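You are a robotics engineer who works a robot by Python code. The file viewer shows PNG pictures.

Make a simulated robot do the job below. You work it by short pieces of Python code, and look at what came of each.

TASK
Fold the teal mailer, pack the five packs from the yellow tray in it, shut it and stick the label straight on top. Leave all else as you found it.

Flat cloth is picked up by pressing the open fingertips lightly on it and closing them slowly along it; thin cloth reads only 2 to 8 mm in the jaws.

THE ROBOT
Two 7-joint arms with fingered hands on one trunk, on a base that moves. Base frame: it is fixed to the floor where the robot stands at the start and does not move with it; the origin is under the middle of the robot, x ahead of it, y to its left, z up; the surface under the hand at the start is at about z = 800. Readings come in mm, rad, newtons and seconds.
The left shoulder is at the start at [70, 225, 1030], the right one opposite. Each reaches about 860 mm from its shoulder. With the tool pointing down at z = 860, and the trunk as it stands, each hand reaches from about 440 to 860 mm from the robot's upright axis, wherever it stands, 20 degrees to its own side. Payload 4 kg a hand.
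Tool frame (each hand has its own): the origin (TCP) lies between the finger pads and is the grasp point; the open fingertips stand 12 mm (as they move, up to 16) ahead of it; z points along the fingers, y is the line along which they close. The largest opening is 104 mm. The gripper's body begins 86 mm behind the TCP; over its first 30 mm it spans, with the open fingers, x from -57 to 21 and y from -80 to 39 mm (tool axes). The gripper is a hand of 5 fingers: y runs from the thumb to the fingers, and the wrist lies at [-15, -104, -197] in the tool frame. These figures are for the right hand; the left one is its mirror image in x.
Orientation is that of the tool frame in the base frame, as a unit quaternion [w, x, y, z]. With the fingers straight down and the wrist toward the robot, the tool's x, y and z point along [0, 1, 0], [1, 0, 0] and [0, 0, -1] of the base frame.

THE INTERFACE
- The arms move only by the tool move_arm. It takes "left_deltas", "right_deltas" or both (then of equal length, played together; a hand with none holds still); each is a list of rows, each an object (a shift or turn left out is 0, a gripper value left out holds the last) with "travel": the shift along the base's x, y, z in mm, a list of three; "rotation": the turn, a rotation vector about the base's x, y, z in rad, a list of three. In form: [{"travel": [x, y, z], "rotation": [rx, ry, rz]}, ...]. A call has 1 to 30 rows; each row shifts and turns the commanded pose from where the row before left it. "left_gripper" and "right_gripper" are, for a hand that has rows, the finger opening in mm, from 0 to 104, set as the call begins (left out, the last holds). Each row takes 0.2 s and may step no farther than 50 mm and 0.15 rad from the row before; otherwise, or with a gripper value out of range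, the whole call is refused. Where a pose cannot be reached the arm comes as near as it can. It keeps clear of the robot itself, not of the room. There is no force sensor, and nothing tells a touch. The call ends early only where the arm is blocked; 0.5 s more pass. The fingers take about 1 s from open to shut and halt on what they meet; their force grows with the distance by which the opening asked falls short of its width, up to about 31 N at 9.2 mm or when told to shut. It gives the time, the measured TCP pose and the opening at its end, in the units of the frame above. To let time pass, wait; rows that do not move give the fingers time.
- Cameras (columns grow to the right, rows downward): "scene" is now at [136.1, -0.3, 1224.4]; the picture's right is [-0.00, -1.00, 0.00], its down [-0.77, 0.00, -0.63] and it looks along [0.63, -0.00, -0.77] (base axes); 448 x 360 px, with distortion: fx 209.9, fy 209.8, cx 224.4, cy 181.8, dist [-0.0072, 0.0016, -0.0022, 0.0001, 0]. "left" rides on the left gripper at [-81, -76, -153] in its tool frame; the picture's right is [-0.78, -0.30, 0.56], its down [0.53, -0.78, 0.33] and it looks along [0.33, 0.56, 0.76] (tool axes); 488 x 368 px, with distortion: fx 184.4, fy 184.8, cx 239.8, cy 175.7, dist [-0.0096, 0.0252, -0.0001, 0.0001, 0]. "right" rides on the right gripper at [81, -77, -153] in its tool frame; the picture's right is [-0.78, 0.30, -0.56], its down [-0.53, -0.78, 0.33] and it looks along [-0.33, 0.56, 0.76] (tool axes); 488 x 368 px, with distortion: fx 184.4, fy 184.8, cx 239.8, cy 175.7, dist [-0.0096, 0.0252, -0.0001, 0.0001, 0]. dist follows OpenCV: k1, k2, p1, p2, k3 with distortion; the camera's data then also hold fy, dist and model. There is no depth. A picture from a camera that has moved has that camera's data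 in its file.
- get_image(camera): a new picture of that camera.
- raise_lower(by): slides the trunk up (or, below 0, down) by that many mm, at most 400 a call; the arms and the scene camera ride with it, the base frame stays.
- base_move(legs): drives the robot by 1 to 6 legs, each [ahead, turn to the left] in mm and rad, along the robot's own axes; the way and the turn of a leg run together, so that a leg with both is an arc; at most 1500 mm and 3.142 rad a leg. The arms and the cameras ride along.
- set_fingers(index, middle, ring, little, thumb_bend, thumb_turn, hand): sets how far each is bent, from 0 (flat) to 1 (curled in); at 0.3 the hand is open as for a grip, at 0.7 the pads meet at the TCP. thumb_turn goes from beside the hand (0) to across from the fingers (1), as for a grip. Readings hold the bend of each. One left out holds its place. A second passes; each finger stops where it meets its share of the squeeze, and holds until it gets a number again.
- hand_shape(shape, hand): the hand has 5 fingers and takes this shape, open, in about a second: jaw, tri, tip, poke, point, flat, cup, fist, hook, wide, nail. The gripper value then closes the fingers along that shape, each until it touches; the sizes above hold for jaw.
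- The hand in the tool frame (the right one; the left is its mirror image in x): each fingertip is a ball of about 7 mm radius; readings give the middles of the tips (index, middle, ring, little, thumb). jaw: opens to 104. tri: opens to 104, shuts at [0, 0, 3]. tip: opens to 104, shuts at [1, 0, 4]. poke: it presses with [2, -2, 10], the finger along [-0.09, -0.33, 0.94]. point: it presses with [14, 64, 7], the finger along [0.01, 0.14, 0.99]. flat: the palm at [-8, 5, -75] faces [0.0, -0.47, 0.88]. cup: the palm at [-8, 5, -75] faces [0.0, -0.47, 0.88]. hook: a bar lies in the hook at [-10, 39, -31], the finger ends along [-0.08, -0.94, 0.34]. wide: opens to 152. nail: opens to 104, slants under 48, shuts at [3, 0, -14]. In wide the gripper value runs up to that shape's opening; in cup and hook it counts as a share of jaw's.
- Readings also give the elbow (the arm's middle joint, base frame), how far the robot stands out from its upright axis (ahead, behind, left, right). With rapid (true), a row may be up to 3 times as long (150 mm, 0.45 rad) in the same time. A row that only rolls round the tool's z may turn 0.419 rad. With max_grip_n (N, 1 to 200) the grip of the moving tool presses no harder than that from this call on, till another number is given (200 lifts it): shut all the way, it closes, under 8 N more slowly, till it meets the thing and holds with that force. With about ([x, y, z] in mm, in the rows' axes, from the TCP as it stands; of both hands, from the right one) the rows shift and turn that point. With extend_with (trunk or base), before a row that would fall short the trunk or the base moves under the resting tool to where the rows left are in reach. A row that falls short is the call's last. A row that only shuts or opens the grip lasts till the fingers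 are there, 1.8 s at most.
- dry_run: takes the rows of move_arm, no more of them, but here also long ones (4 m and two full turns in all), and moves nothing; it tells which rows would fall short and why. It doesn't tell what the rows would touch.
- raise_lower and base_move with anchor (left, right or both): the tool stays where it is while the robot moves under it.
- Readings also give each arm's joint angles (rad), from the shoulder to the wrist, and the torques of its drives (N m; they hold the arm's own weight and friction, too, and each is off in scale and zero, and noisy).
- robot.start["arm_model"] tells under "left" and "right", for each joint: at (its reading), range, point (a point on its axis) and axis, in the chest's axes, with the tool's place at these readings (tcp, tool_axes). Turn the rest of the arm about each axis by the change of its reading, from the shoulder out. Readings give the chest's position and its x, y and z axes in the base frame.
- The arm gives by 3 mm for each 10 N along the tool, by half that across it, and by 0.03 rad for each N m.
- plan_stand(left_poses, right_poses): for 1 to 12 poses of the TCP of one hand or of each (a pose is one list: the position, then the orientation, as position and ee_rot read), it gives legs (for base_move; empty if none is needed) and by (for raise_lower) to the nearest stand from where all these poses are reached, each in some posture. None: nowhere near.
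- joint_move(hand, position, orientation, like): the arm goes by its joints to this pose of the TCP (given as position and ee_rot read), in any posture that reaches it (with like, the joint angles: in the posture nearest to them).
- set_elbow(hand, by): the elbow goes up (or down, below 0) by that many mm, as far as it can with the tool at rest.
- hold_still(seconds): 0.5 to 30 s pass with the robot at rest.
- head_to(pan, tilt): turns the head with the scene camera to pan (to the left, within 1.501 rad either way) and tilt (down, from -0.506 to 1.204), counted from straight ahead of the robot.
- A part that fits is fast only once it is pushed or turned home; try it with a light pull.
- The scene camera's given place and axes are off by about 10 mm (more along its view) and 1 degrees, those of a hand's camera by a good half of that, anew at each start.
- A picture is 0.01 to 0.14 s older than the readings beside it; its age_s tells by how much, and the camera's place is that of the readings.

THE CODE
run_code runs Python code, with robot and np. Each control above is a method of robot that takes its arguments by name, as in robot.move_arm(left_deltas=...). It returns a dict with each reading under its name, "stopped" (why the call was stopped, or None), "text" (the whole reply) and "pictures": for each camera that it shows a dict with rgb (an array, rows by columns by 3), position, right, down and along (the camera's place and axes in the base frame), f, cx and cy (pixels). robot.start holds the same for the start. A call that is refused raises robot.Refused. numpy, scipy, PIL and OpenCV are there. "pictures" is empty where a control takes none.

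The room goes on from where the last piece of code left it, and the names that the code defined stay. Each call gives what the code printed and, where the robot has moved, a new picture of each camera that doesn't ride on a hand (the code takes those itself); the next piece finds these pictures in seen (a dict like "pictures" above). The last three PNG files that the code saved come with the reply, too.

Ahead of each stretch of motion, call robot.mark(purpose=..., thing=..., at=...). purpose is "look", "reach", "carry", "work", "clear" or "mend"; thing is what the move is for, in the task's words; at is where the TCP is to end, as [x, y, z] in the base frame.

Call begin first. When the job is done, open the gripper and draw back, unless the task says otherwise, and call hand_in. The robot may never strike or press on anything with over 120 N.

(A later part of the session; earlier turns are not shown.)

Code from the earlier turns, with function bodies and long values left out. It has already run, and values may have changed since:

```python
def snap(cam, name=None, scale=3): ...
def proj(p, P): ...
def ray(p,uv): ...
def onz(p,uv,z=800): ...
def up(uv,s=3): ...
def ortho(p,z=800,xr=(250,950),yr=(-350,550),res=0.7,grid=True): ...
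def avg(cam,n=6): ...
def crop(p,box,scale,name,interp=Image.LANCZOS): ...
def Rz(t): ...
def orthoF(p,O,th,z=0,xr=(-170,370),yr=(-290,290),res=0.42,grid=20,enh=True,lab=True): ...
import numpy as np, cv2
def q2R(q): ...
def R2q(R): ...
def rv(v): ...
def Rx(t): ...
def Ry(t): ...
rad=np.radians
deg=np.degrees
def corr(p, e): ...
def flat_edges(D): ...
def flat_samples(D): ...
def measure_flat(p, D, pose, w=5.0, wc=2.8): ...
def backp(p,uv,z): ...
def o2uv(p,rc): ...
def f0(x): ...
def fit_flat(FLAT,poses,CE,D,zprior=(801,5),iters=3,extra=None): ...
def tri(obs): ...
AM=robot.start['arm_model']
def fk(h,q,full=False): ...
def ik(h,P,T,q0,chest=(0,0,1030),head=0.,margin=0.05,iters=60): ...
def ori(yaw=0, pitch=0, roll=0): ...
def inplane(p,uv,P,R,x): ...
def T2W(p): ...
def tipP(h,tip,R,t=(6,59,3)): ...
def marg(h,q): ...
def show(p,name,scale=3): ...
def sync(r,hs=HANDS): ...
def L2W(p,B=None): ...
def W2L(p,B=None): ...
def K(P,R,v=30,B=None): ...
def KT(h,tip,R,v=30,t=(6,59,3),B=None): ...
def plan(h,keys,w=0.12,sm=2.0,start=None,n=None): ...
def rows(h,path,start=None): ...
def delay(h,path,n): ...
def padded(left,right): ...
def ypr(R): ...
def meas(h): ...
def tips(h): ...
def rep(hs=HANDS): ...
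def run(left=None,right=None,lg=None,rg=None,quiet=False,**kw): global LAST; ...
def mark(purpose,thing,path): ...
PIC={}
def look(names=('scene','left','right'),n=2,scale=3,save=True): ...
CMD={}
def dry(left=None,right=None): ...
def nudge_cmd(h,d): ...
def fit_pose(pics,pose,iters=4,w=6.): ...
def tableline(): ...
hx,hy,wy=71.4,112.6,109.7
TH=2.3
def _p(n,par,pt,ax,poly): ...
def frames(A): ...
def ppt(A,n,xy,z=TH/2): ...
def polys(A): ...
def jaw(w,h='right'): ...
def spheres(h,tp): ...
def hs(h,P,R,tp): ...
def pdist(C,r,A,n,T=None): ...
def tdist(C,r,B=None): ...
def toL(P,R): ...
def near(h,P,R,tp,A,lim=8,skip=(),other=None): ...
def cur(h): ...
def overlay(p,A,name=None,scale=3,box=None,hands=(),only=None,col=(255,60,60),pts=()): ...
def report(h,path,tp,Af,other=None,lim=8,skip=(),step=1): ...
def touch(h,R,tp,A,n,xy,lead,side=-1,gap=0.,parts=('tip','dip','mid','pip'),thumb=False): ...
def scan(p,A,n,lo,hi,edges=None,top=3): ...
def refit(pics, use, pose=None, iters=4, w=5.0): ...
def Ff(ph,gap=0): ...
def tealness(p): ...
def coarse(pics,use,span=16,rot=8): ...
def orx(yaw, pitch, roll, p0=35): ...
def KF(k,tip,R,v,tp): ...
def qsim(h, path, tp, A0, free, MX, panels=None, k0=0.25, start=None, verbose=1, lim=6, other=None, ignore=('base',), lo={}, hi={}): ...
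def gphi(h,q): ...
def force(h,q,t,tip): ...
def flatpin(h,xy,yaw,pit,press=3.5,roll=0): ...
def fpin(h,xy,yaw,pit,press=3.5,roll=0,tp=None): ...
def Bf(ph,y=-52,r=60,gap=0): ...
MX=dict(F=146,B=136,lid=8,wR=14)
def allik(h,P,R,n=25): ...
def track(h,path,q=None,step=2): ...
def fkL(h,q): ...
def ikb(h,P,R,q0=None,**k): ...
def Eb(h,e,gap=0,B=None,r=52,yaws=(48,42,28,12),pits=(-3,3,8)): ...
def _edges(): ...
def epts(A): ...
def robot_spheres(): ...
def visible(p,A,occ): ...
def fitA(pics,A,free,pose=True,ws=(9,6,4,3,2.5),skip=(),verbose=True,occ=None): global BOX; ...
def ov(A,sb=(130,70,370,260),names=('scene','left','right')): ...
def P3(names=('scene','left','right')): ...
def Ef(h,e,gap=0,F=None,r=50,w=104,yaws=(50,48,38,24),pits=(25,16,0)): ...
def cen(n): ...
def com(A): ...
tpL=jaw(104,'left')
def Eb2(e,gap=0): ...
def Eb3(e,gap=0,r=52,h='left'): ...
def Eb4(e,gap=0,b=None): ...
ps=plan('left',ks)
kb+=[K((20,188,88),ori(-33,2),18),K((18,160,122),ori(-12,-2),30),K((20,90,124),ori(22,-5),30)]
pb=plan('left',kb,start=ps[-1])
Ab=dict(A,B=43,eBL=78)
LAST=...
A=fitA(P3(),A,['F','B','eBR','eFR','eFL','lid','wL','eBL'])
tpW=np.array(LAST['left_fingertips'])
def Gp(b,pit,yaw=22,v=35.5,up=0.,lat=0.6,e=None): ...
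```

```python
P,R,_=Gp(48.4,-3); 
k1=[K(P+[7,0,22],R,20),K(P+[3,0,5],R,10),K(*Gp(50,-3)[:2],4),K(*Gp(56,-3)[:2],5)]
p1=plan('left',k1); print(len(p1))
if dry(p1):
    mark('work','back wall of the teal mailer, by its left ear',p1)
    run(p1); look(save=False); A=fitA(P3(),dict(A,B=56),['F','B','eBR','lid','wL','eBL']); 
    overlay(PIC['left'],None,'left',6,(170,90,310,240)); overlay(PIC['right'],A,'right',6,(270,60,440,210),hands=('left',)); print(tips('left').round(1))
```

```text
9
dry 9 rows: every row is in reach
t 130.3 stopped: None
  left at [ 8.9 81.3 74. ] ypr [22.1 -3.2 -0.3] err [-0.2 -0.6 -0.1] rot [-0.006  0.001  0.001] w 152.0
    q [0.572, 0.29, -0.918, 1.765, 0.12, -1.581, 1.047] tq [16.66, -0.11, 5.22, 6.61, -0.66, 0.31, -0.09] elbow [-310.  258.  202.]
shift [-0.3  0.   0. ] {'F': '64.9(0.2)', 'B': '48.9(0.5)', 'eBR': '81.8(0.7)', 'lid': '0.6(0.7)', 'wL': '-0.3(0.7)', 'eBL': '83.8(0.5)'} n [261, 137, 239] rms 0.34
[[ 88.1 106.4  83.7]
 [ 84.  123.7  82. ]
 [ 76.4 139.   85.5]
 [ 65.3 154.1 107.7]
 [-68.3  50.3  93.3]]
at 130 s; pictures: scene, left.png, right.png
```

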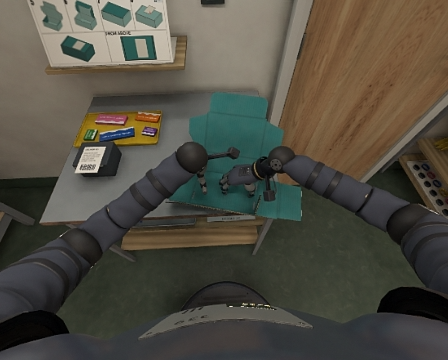

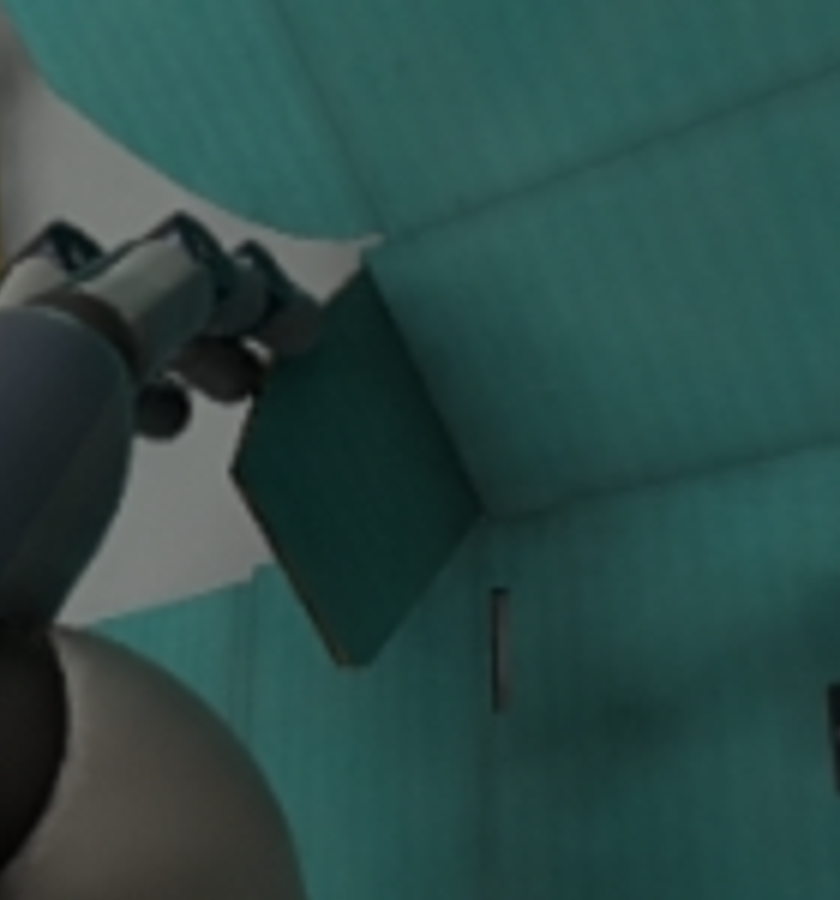

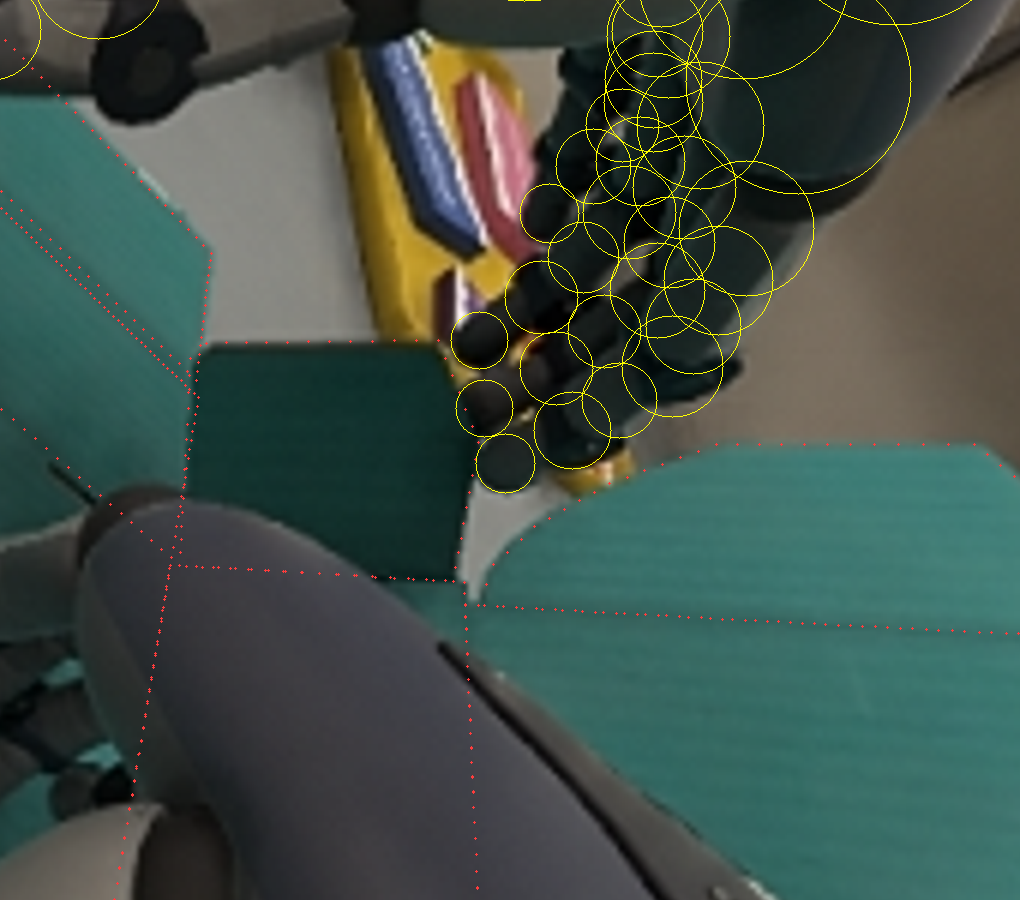

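```python
print(LAST['left_fingertips'],LAST['left_bend']); print(tpW.tolist())
P,R=toL(*meas('left')); Rp,t=frames(A)['eBL']; print(((tips('left')-t)@Rp-[hx,wy,TH/2]).round(1))
print(near('left',P,R,LAST['left_fingertips'],A,12,('base',)))
```

```text
[[-6.3, 81.9, -14.2], [11.2, 84.7, -12.7], [28.3, 83.2, -16.3], [46.3, 77.4, -38.3], [0.3, -84.4, -14.7]] [0.14, 0.16, 0.13, 0.0, 0.0, 1.0]
[[-5.8, 81.7, -12.9], [11.1, 80.0, -11.3], [27.6, 82.5, -16.2], [44.9, 74.7, -35.4], [-1.7, -83.1, -13.8]]
[[ 73.2  41.1   7.7]
 [ 69.2  44.8  -9.2]
 [ 66.9  54.6 -23.6]
 [ 76.4  79.  -36.1]
 [-22.3 158.5  76.9]]
['eBL~tip0 1']
at 130 s; pictures: none, as the robot has not moved
```

```python
P,R=toL(*CMD['left'])
pm=plan('left',[K(P+[10,0,0],R,6)])
mark('mend','top edge of the left back ear',pm)
run(pm)
LAST=robot.set_fingers(hand='left',middle=0.225); print(LAST['left_fingertips'],LAST['left_bend'])
look(save=False); A=fitA(P3(),A,['F','B','eBR','lid','wL','eBL'])
Rp,t=frames(A)['eBL']; print(((tips('left')-t)@Rp-[hx,wy,TH/2]).round(1))
overlay(PIC['left'],None,'left',6,(170,90,310,240)); overlay(PIC['right'],A,'right',6,(270,60,440,210),hands=())
```

```text
t 131.4 stopped: None
  left at [20.1 80.8 74.2] ypr [22.  -3.1 -0.2] err [ 0.7 -1.   0.1] rot [-0.004 -0.     0.   ] w 152.0
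    q [0.59, 0.272, -0.915, 1.724, 0.124, -1.566, 1.037] tq [17.85, -1.76, 5.57, 6.23, -0.76, 0.43, -0.12] elbow [-308.  253.  204.]
[[-6.3, 81.9, -14.2], [10.6, 73.0, 1.1], [28.3, 83.2, -16.3], [46.3, 77.4, -38.3], [0.3, -84.4, -14.7]] [0.14, 0.22, 0.13, 0.0, 0.0, 1.0]
shift [-0.1 -0.3  0. ] {'F': '65.3(0.2)', 'B': '48.5(0.4)', 'eBR': '83.4(0.4)', 'lid': '0.7(0.7)', 'wL': '-0.4(0.7)', 'eBL': '89.4(0.6)'} n [258, 126, 235] rms 0.36
[[ 80.2  34.3   3.3]
 [ 59.   36.1  -8.6]
 [ 74.   44.7 -29.2]
 [ 83.3  67.9 -43.9]
 [-16.3 157.   61. ]]
at 133 s; pictures: scene, left.png, right.png
```

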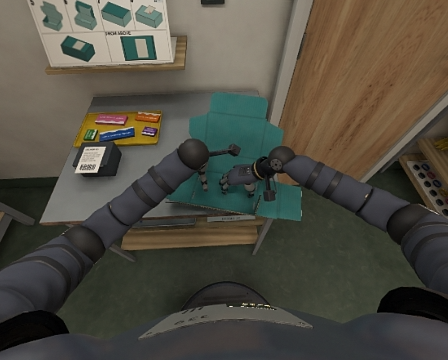

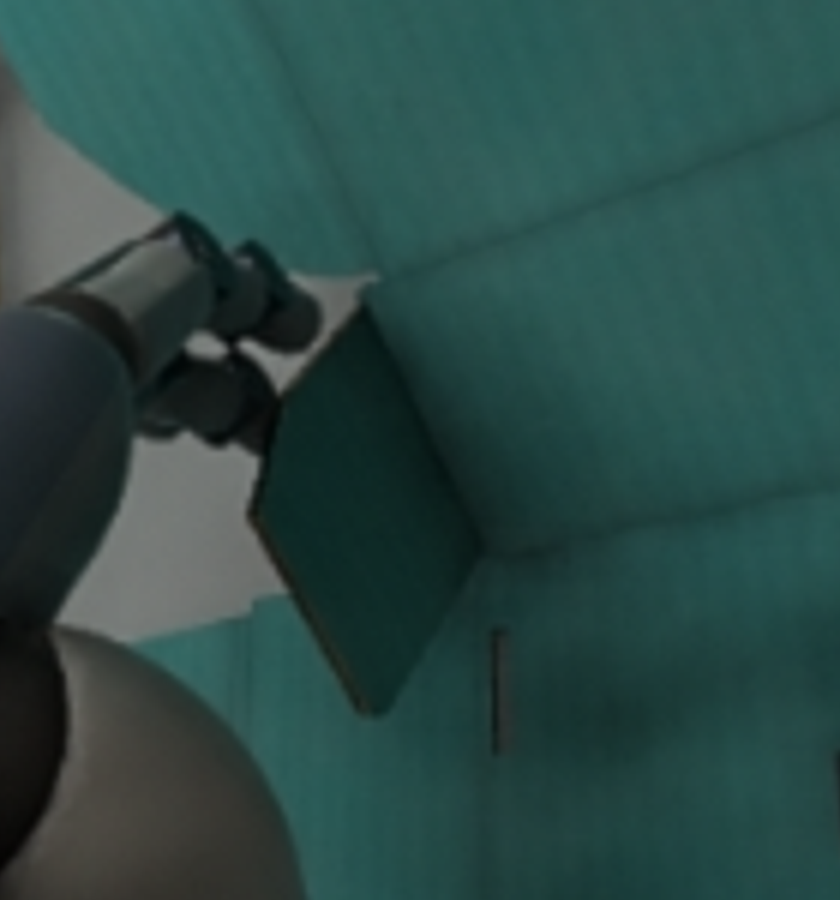

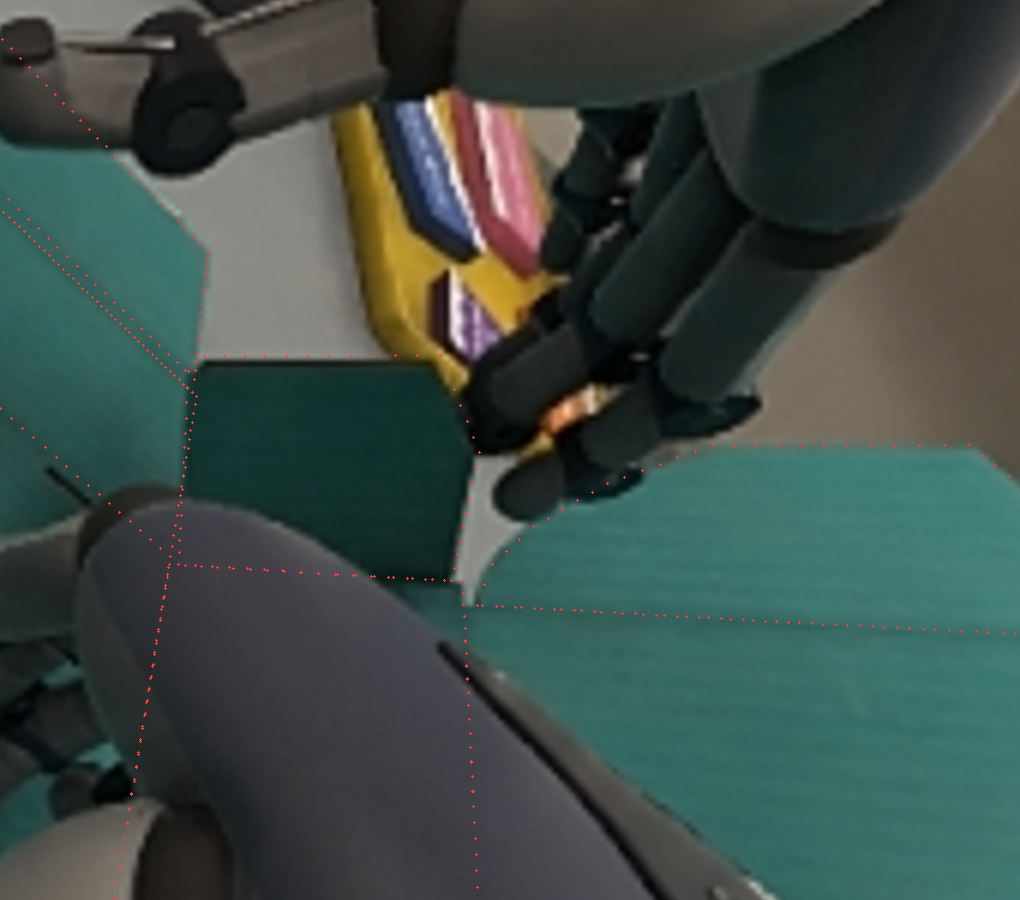

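```python
tpW=np.array(LAST['left_fingertips']); yI=(toL(*CMD['left'])[0]+toL(*CMD['left'])[1]@tpW[0])[1]
def Gq(b,pit,v=31.5,u=75.0,yaw=22):
    R=ori(yaw,pit); X=np.array([hx+u*np.cos(rad(b))-v*np.sin(rad(b)),yI,TH/2+u*np.sin(rad(b))+v*np.cos(rad(b))]); return X-R@tpW[0],R
k2=[K(*Gq(48.5,-3),4),K(*Gq(54,-3,u=74.5),5),K(*Gq(62,-3,u=74.3),7),K(*Gq(70,-3,u=74.3),7)]
p2=plan('left',k2); print(len(p2),yI)
if dry(p2):
    mark('work','back wall of the teal mailer, by its left ear',p2)
    run(p2); look(save=False); A=fitA(P3(),dict(A,B=69),['F','B','eBR','lid','wL','eBL']); 
    Rp,t=frames(A)['eBL']; print(((tips('left')-t)@Rp-[hx,wy,TH/2]).round(1),LAST['left_fingertips'])
    overlay(PIC['left'],A,'left',3); overlay(PIC['right'],A,'right',6,(270,60,440,210))
```

```text
9 107.12817750637107
dry 9 rows: every row is in reach
t 134.7 stopped: None
  left at [-12.   80.6  72.3] ypr [22.  -3.  -0.1] err [-0.3 -1.4  0.5] rot [-0.002 -0.001 -0.001] w 151.9
    q [0.525, 0.318, -0.922, 1.836, 0.096, -1.602, 1.061] tq [14.79, 0.05, 4.63, 6.36, -0.64, 0.18, -0.07] elbow [-327.  262.  195.]
shift [ 0.4  0.1 -0.1] {'F': '65.0(0.2)', 'B': '69.2(0.5)', 'eBR': '83.9(0.3)', 'lid': '-0.0(0.7)', 'wL': '-2.4(0.7)', 'eBL': '88.4(0.6)'} n [268, 135, 247] rms 0.38
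[[ 74.8  32.6   4.1]
 [ 54.6  42.8  -6.9]
 [ 71.6  46.  -27.4]
 [ 88.5  64.7 -41.9]
 [ 27.  181.3  65.3]] [[-6.1, 83.2, -14.7], [10.6, 73.0, 1.1], [28.3, 83.2, -16.3], [46.3, 77.4, -38.3], [0.3, -84.4, -14.7]]
at 135 s; pictures: scene, left.png, right.png
```

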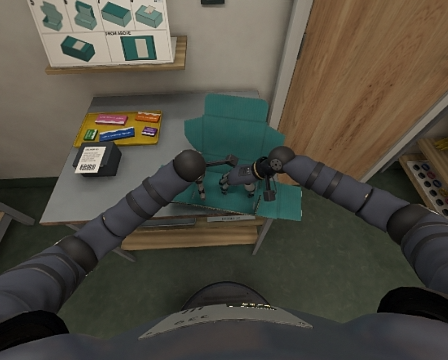

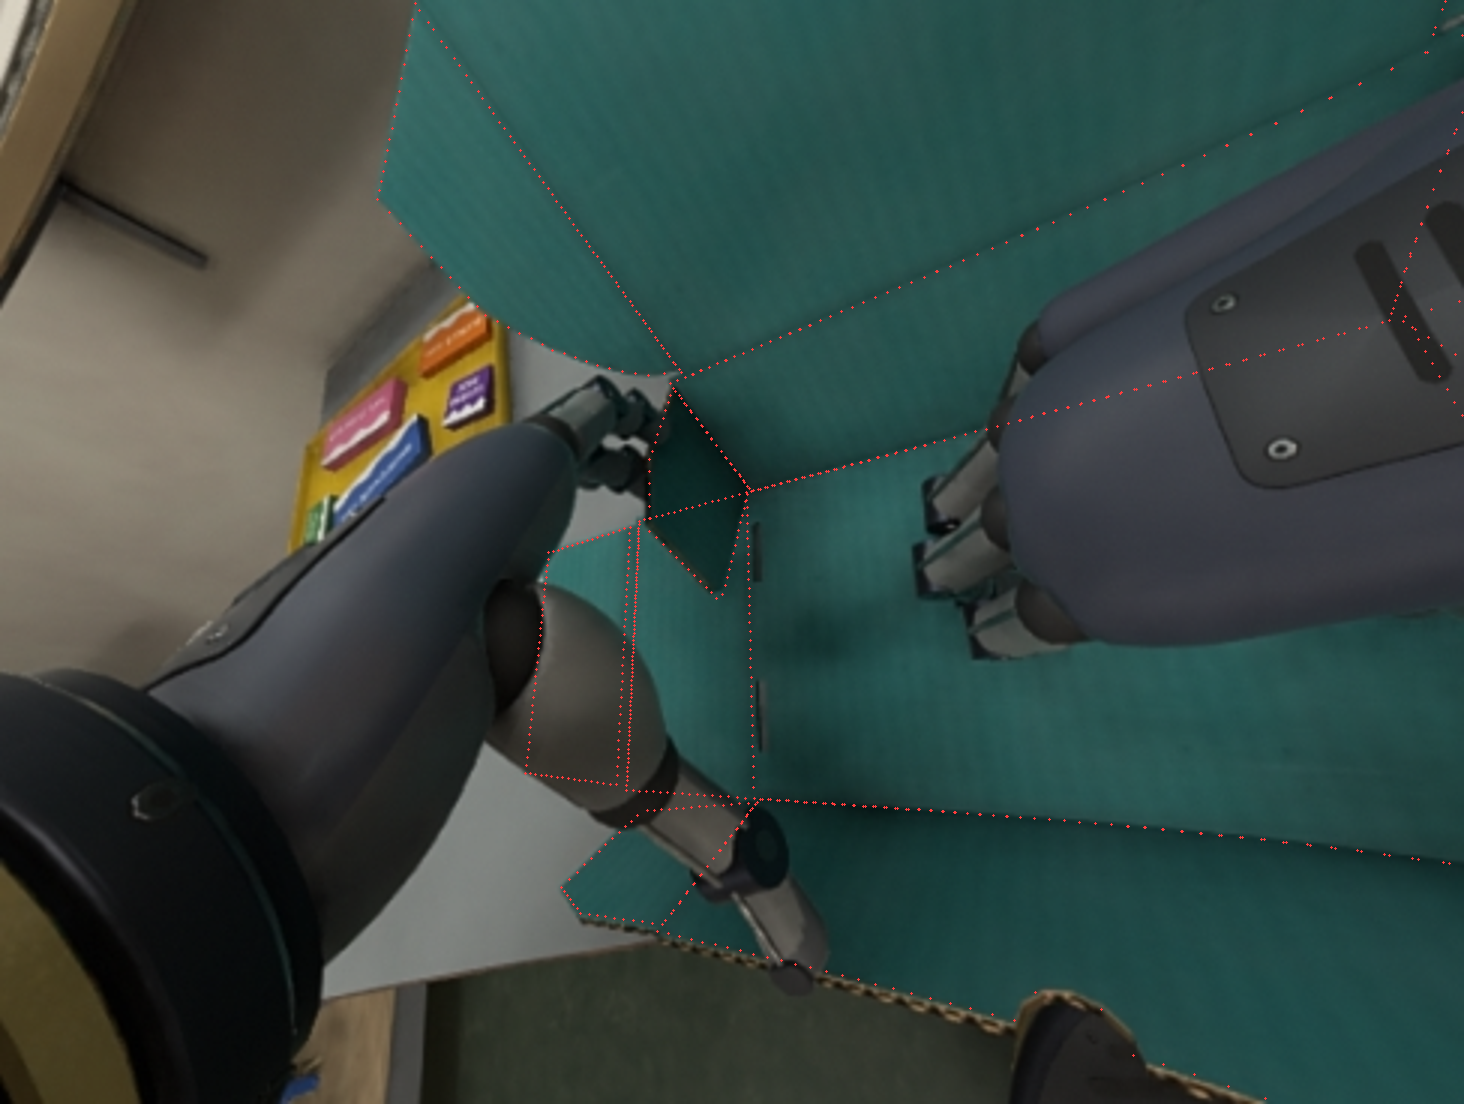

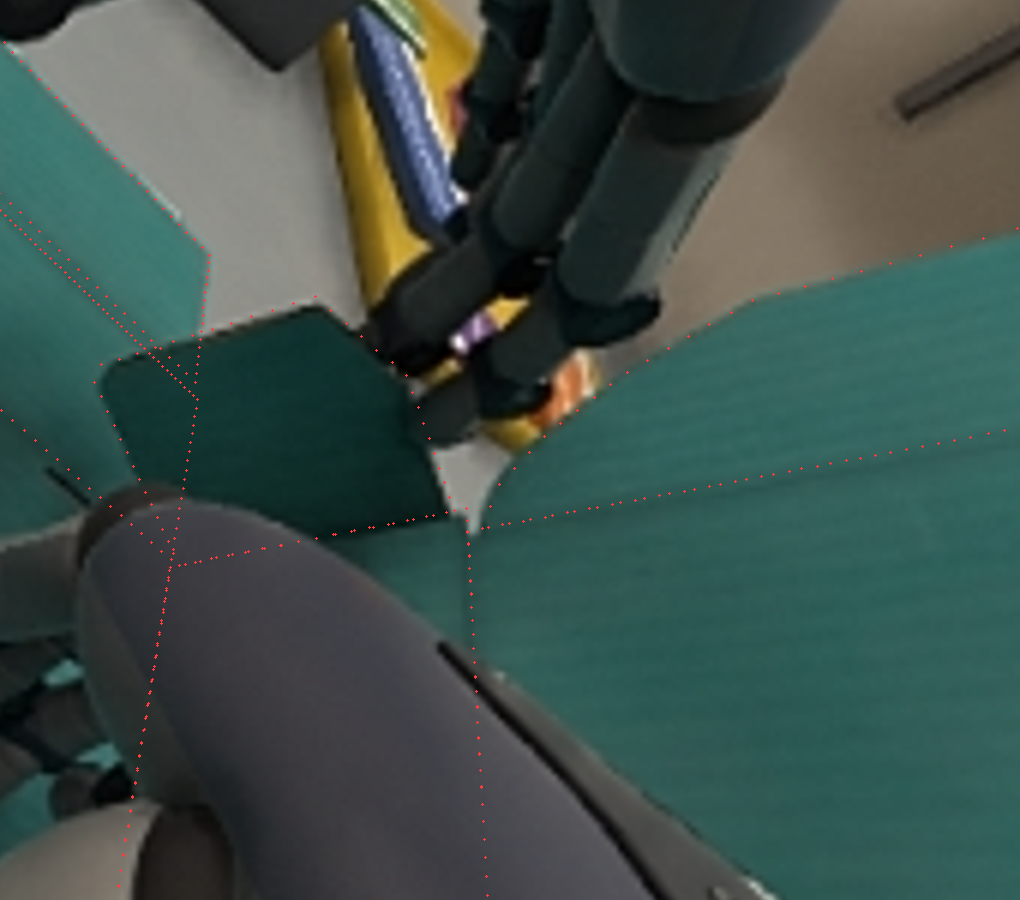

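```python
k3=[K(*Gq(80,-3,u=74,v=32),7),K(*Gq(88,-3,u=73.5,v=32.5),6),K(*Gq(91.5,-1.5,u=72.5,v=33),3),K(*Gq(91.5,2,u=71,v=33),3)]
p3=plan('left',k3); print(len(p3))
for i,(P,R) in enumerate(p3):
    a=toL(P,R); print(i,(a[0]+a[1]@tpW[4]).round(),near('left',*a,tpW,A,12,('base','eBL'),cur('right')))
if dry(p3):
    run(p3); look(save=False); A=fitA(P3(),dict(A,B=90),['F','B','eBR','lid','wL','eBL','wR','tuck']); 
    Rp,t=frames(A)['eBL']; print(((tips('left')-t)@Rp-[hx,wy,TH/2]).round(1),LAST['left_fingertips'],tips('left')[4])
    overlay(PIC['left'],A,'left',3); overlay(PIC['right'],A,'right',3)
```

```text
11
0 [-92.  51.  91.] []
1 [-96.  51.  90.] []
2 [-103.   51.   89.] []
3 [-108.   51.   87.] ['F~tip4 12']
4 [-113.   51.   85.] ['F~tip4 12']
5 [-116.   51.   83.] ['F~tip4 12']
6 [-119.   51.   80.] ['F~tip4 12']
7 [-120.   51.   76.] ['F~tip4 11']
8 [-120.   51.   71.] ['F~tip4 9']
9 [-120.   51.   67.] ['F~tip_ip 9']
10 [-120.   51.   66.] ['F~tip_ip 8']
dry 11 rows: every row is in reach
t 137.4 stopped: None
  left at [-42.5  82.   54.5] ypr [21.9  2.4 -0.2] err [-1.3 -0.4  0.3] rot [-0.001 -0.007 -0.001] w 153.1
    q [0.438, 0.384, -0.993, 1.937, -0.042, -1.559, 1.143] tq [11.49, 1.39, 4.05, 5.6, -0.54, 0.09, -0.08] elbow [-360.  271.  186.]
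shift [ 0.1  0.1 -0. ] {'F': '65.0(0.2)', 'B': '91.3(0.4)', 'eBR': '84.0(0.2)', 'lid': '-2.2(0.7)', 'wL': '-0.7(0.8)', 'eBL': '88.8(0.7)', 'wR': '7.4(6.6)', 'tuck': '2.1(1.4)'} n [269, 119, 238] rms 0.39
[[ 73.8  31.8   3.2]
 [ 55.9  50.8  -8.4]
 [ 74.1  47.  -28.4]
 [ 96.   59.7 -42.4]
 [ 69.1 190.1  63.1]] [[-6.7, 84.8, -16.2], [11.3, 71.5, 1.6], [28.3, 83.2, -16.3], [46.3, 77.4, -38.3], [0.3, -84.4, -14.7]] [-121.525   50.48    65.721]
at 138 s; pictures: scene, left.png, right.png
```

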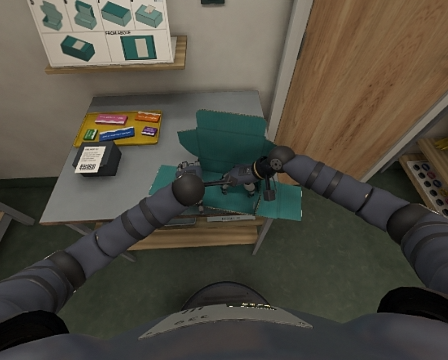

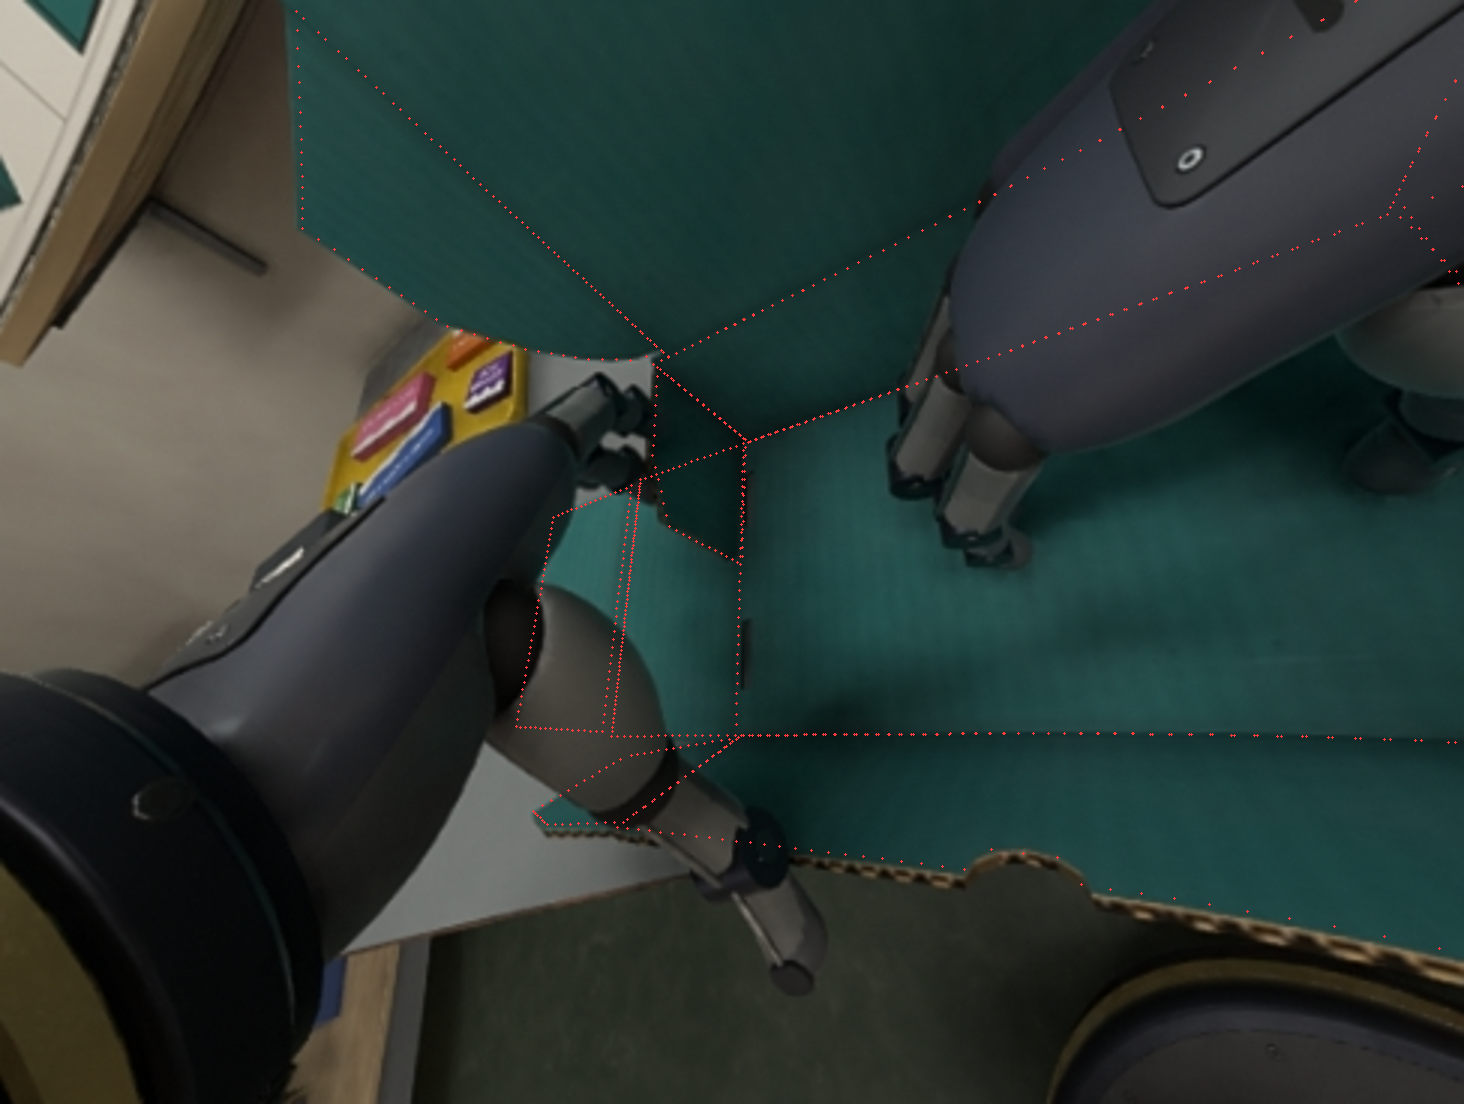

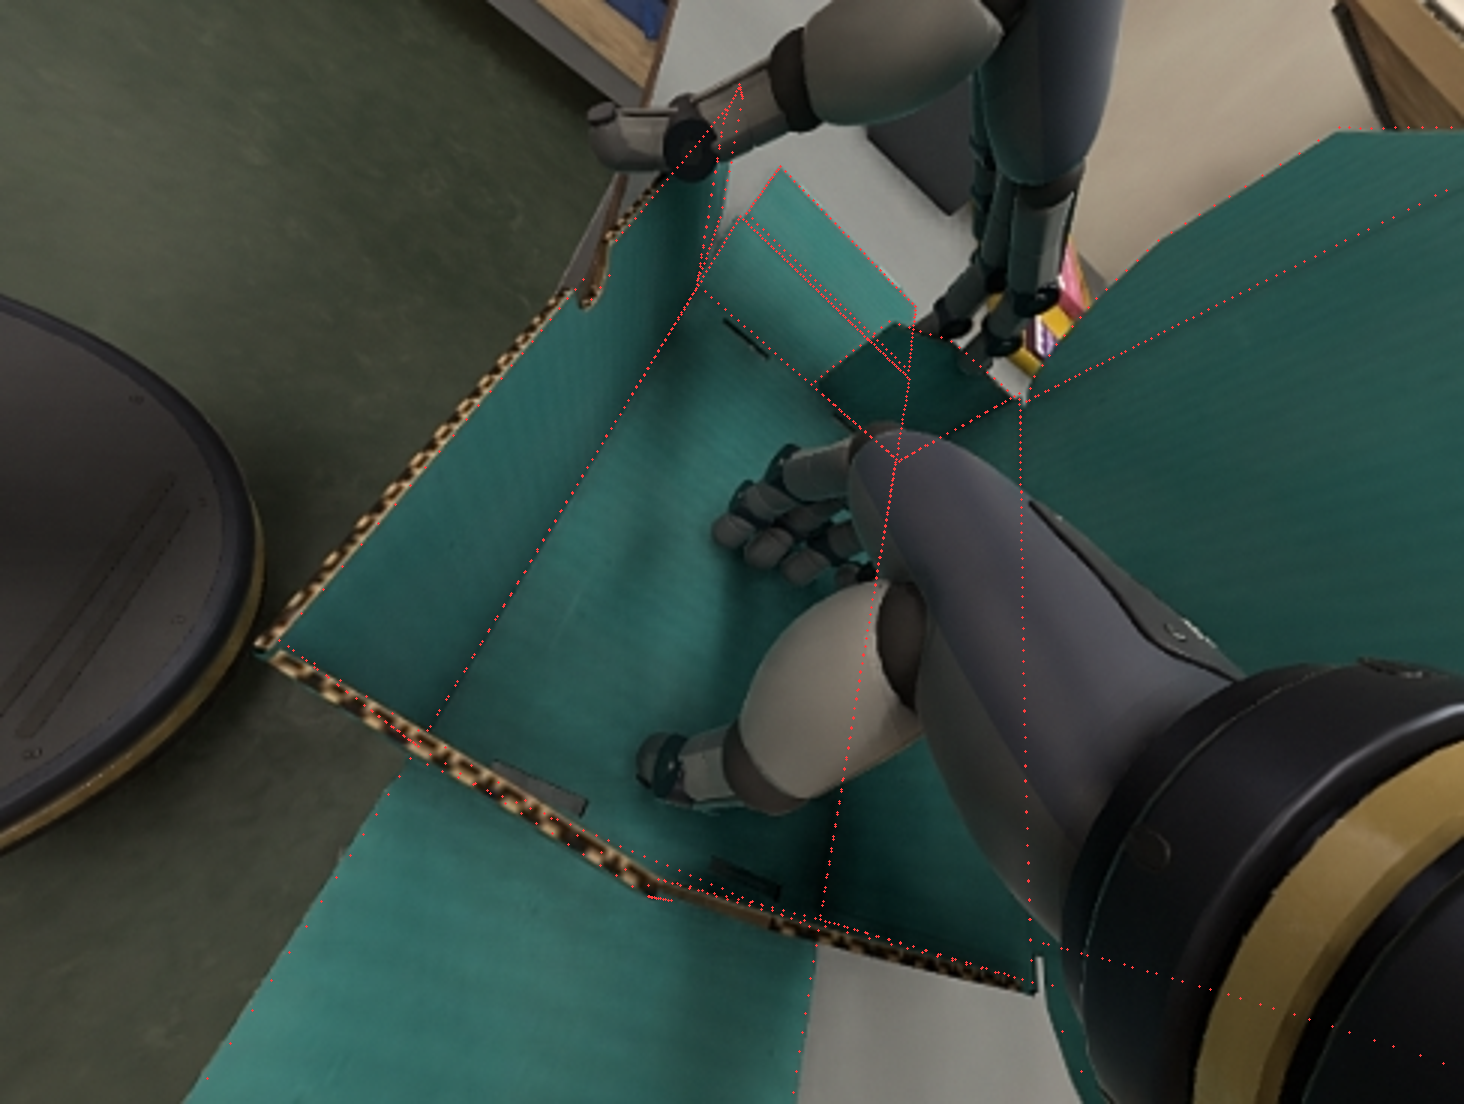

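```python
robot.mark(purpose='work',thing='front wall of the teal mailer',at=[float(round(x)) for x in CMD['left'][0]])
LAST=robot.set_fingers(hand='left',thumb_bend=0.44); print(LAST['left_fingertips'],LAST['left_bend'],tips('left').round(1)); rep()
th=tips('left')[4]; Fg=90-deg(np.arctan2(-th[0]-hx,th[2]-1.15))+deg(np.arcsin(8.65/np.hypot(-th[0]-hx,th[2]-1.15))); print(Fg)
look(save=False); A=fitA(P3(),dict(A,F=Fg),['F','B','eBR','eFR','eFL','lid','wL','eBL']); ov(A)
```

```text
[[-8.1, 83.8, -14.9], [7.2, 73.2, 3.0], [28.3, 83.2, -16.3], [46.3, 77.4, -38.3], [19.7, -43.1, 0.8]] [0.13, 0.22, 0.13, 0.0, 0.09, 1.0] [[ 37.1 105.1  73.6]
 [ 22.4 115.6  55.2]
 [ 23.  138.6  74.9]
 [ 10.1 152.8  96.6]
 [-90.2  84.1  52.3]]
t 138.8 stopped: None
  left at [-43.   81.7  55. ] ypr [21.8  2.5 -0. ] err [-1.6 -0.6  0.8] rot [ 0.003 -0.009 -0.004] w 116.0
    q [0.436, 0.386, -0.995, 1.941, -0.047, -1.557, 1.143] tq [11.87, 1.75, 4.82, 4.9, -0.79, 0.15, -0.03] elbow [-361.  271.  186.]
  right at [ -8.6 -45.3  12.8] ypr [90.   0.4 -0.4] err [1.5 0.4 4.3] rot [-0.001 -0.007 -0.004] w 69.6
    q [0.644, 0.583, -1.061, 1.618, 1.171, -0.937, -0.583] tq [8.87, 2.5, 0.99, 1.57, 0.16, -0.3, -0.14] elbow [-144. -420.  242.]
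78.90111571198771
shift [ 1.2  0.  -0.3] {'F': '82.5(0.2)', 'B': '91.5(0.4)', 'eBR': '83.7(0.4)', 'eFR': '81.9(0.4)', 'eFL': '-1.2(1.3)', 'lid': '-3.1(0.6)', 'wL': '0.7(0.6)', 'eBL': '90.9(0.7)'} n [266, 113, 212] rms 0.46
at 139 s; pictures: scene, scene.png, left.png, right.png
```

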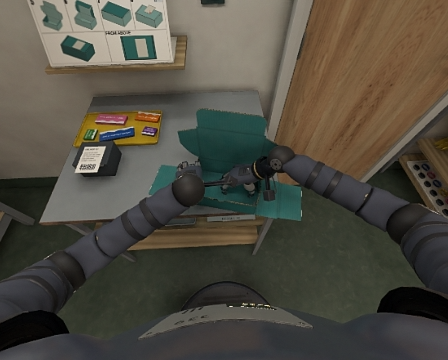

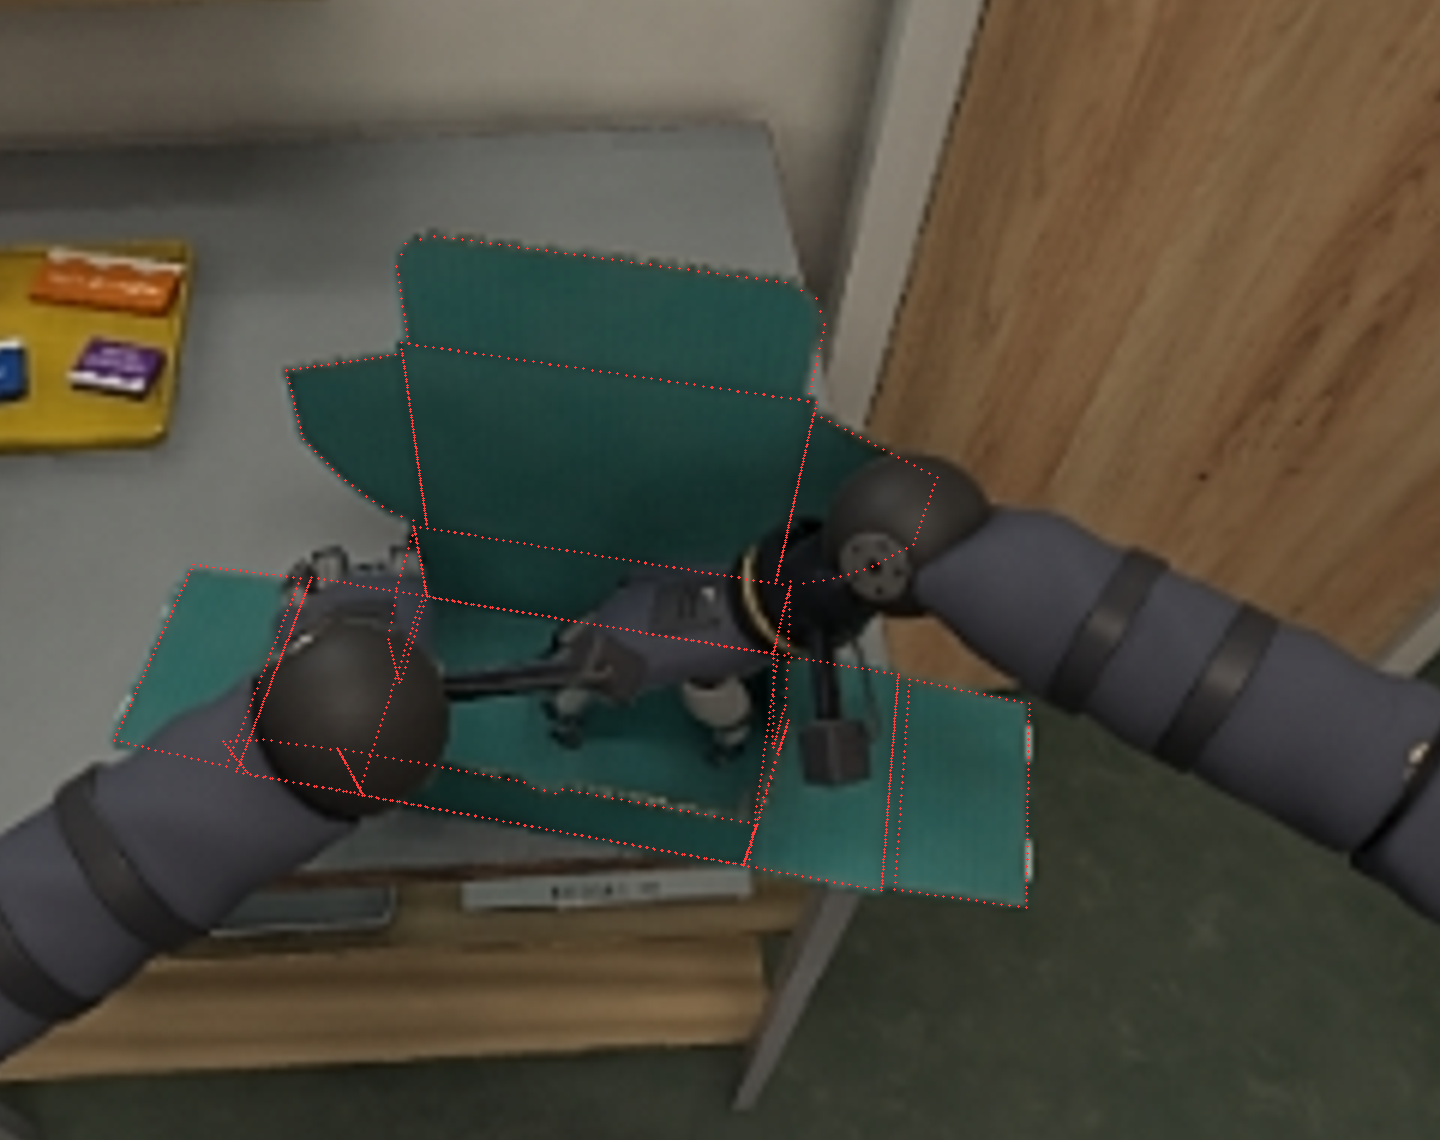

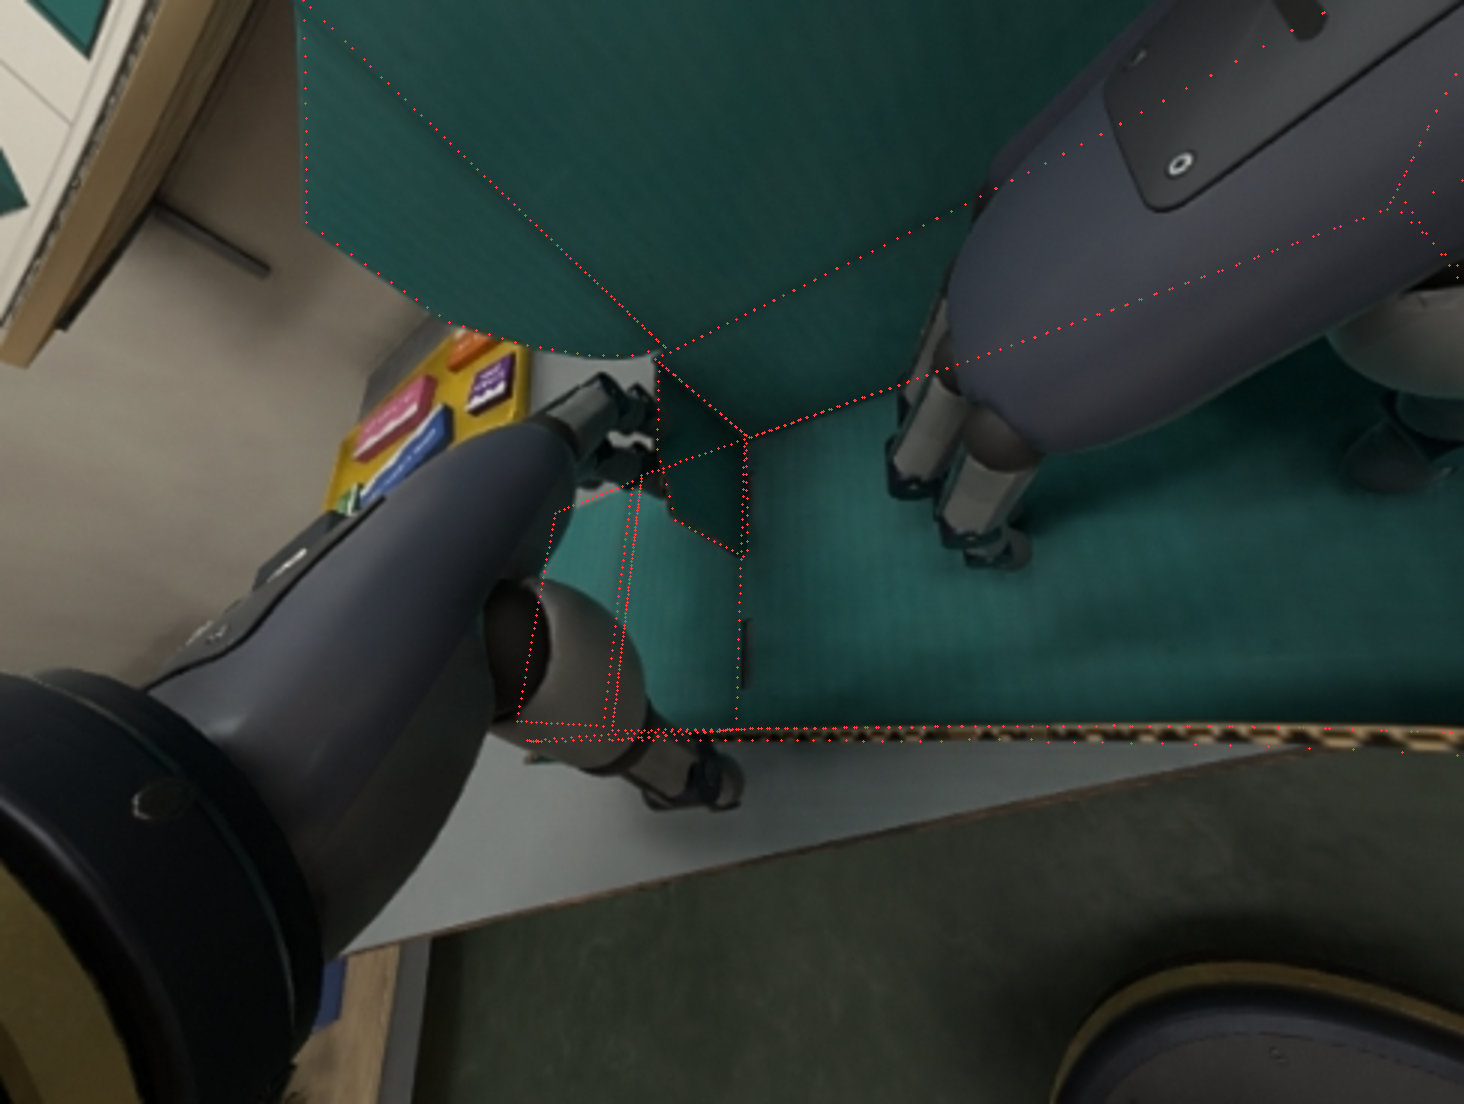

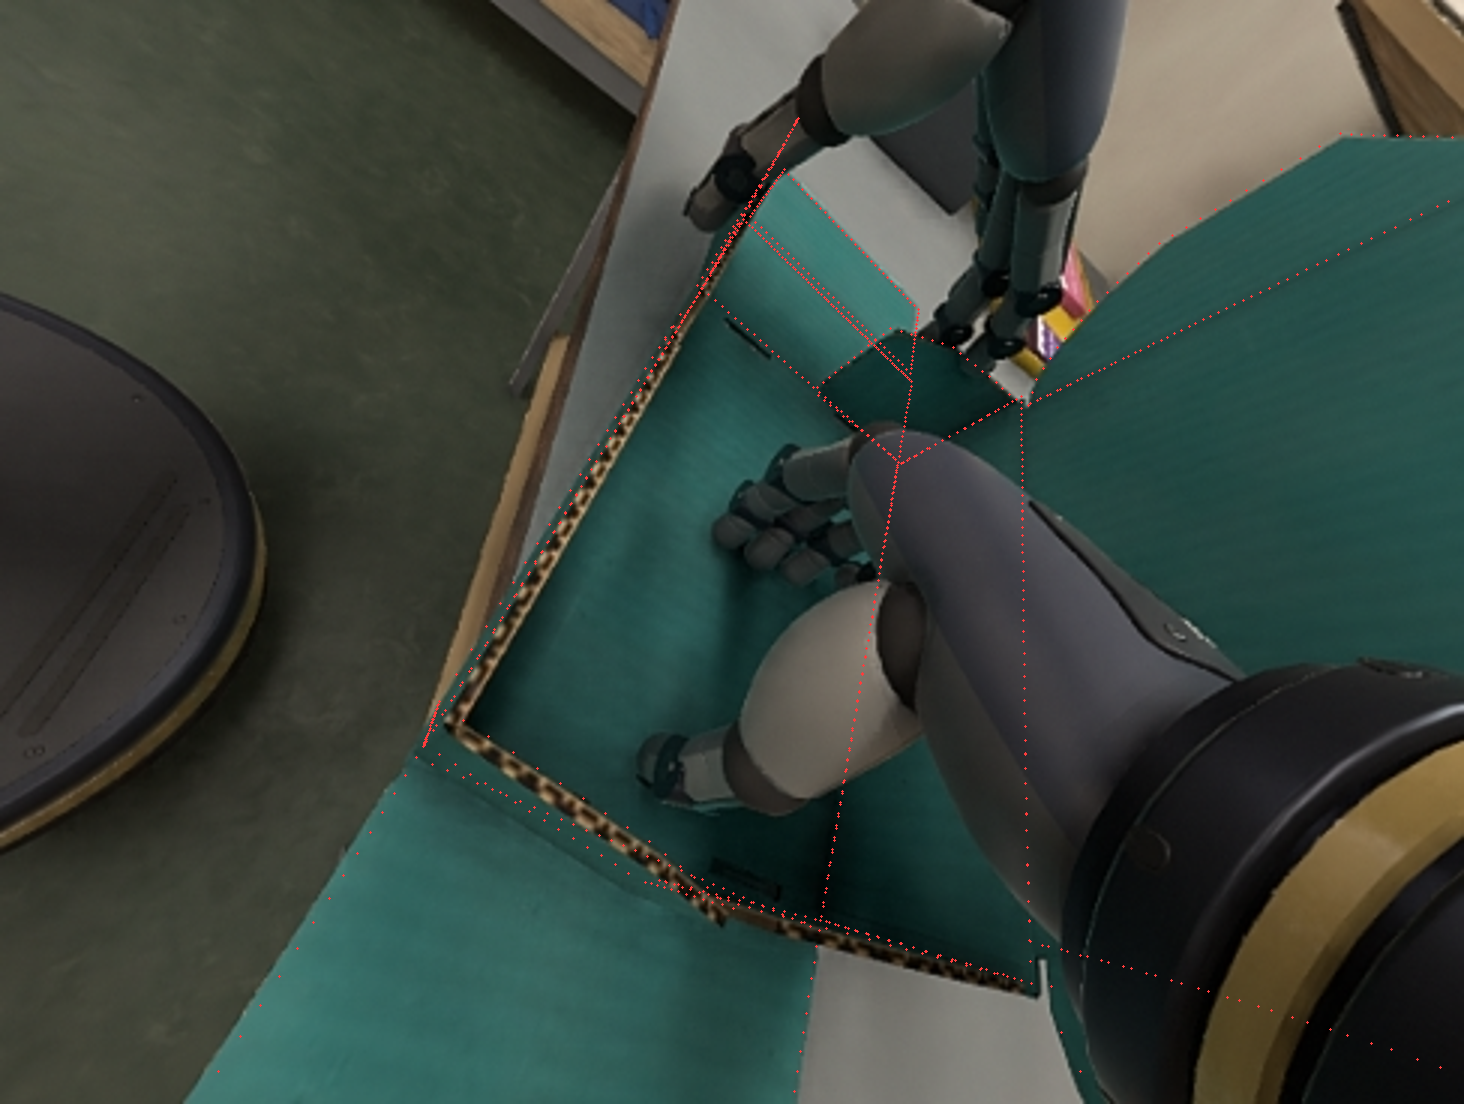

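```python
LAST=robot.set_fingers(hand='left',thumb_bend=0.50); print(LAST['left_fingertips'],LAST['left_bend'],tips('left').round(1)); rep(('left',))
look(save=False); A=fitA(P3(),dict(A,F=88),['F','B','eBR','eFR','eFL','lid','wL','eBL']); ov(A,names=('left','right'))
Rp,t=frames(A)['eBL']; print(((tips('left')-t)@Rp-[hx,wy,TH/2]).round(1))
```

```text
[[-5.0, 86.7, -17.1], [12.0, 74.0, 0.9], [28.3, 83.2, -16.3], [46.3, 77.4, -38.3], [31.8, -56.7, -4.9]] [0.11, 0.21, 0.13, 0.0, 0.23, 1.0] [[  37.6  110.3   76.6]
 [  20.1  121.5   58.1]
 [  21.8  139.8   75.7]
 [   8.8  154.    97.4]
 [-108.5   90.5   58.5]]
t 140.8 stopped: None
  left at [-43.8  82.5  56. ] ypr [22.2  2.4 -0. ] err [-0.9  0.4  1.8] rot [ 0.002 -0.006 -0.003] w 132.7
    q [0.438, 0.384, -0.993, 1.937, -0.044, -1.557, 1.141] tq [12.41, -0.47, 4.53, 5.76, -0.5, 0.21, -0.16] elbow [-363.  269.  186.]
shift [-1.1  0.1  0.2] {'F': '84.6(0.3)', 'B': '90.6(0.4)', 'eBR': '84.0(0.4)', 'eFR': '83.2(0.3)', 'eFL': '-5.5(0.7)', 'lid': '-1.6(0.6)', 'wL': '-0.3(0.6)', 'eBL': '88.6(0.8)'} n [270, 132, 223] rms 0.44
[[ 75.8  31.6   0.5]
 [ 57.5  49.5 -10.4]
 [ 75.   48.1 -28.7]
 [ 96.9  61.2 -42.6]
 [ 59.2 177.4  23.5]]
at 141 s; pictures: scene, left.png, right.png
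```

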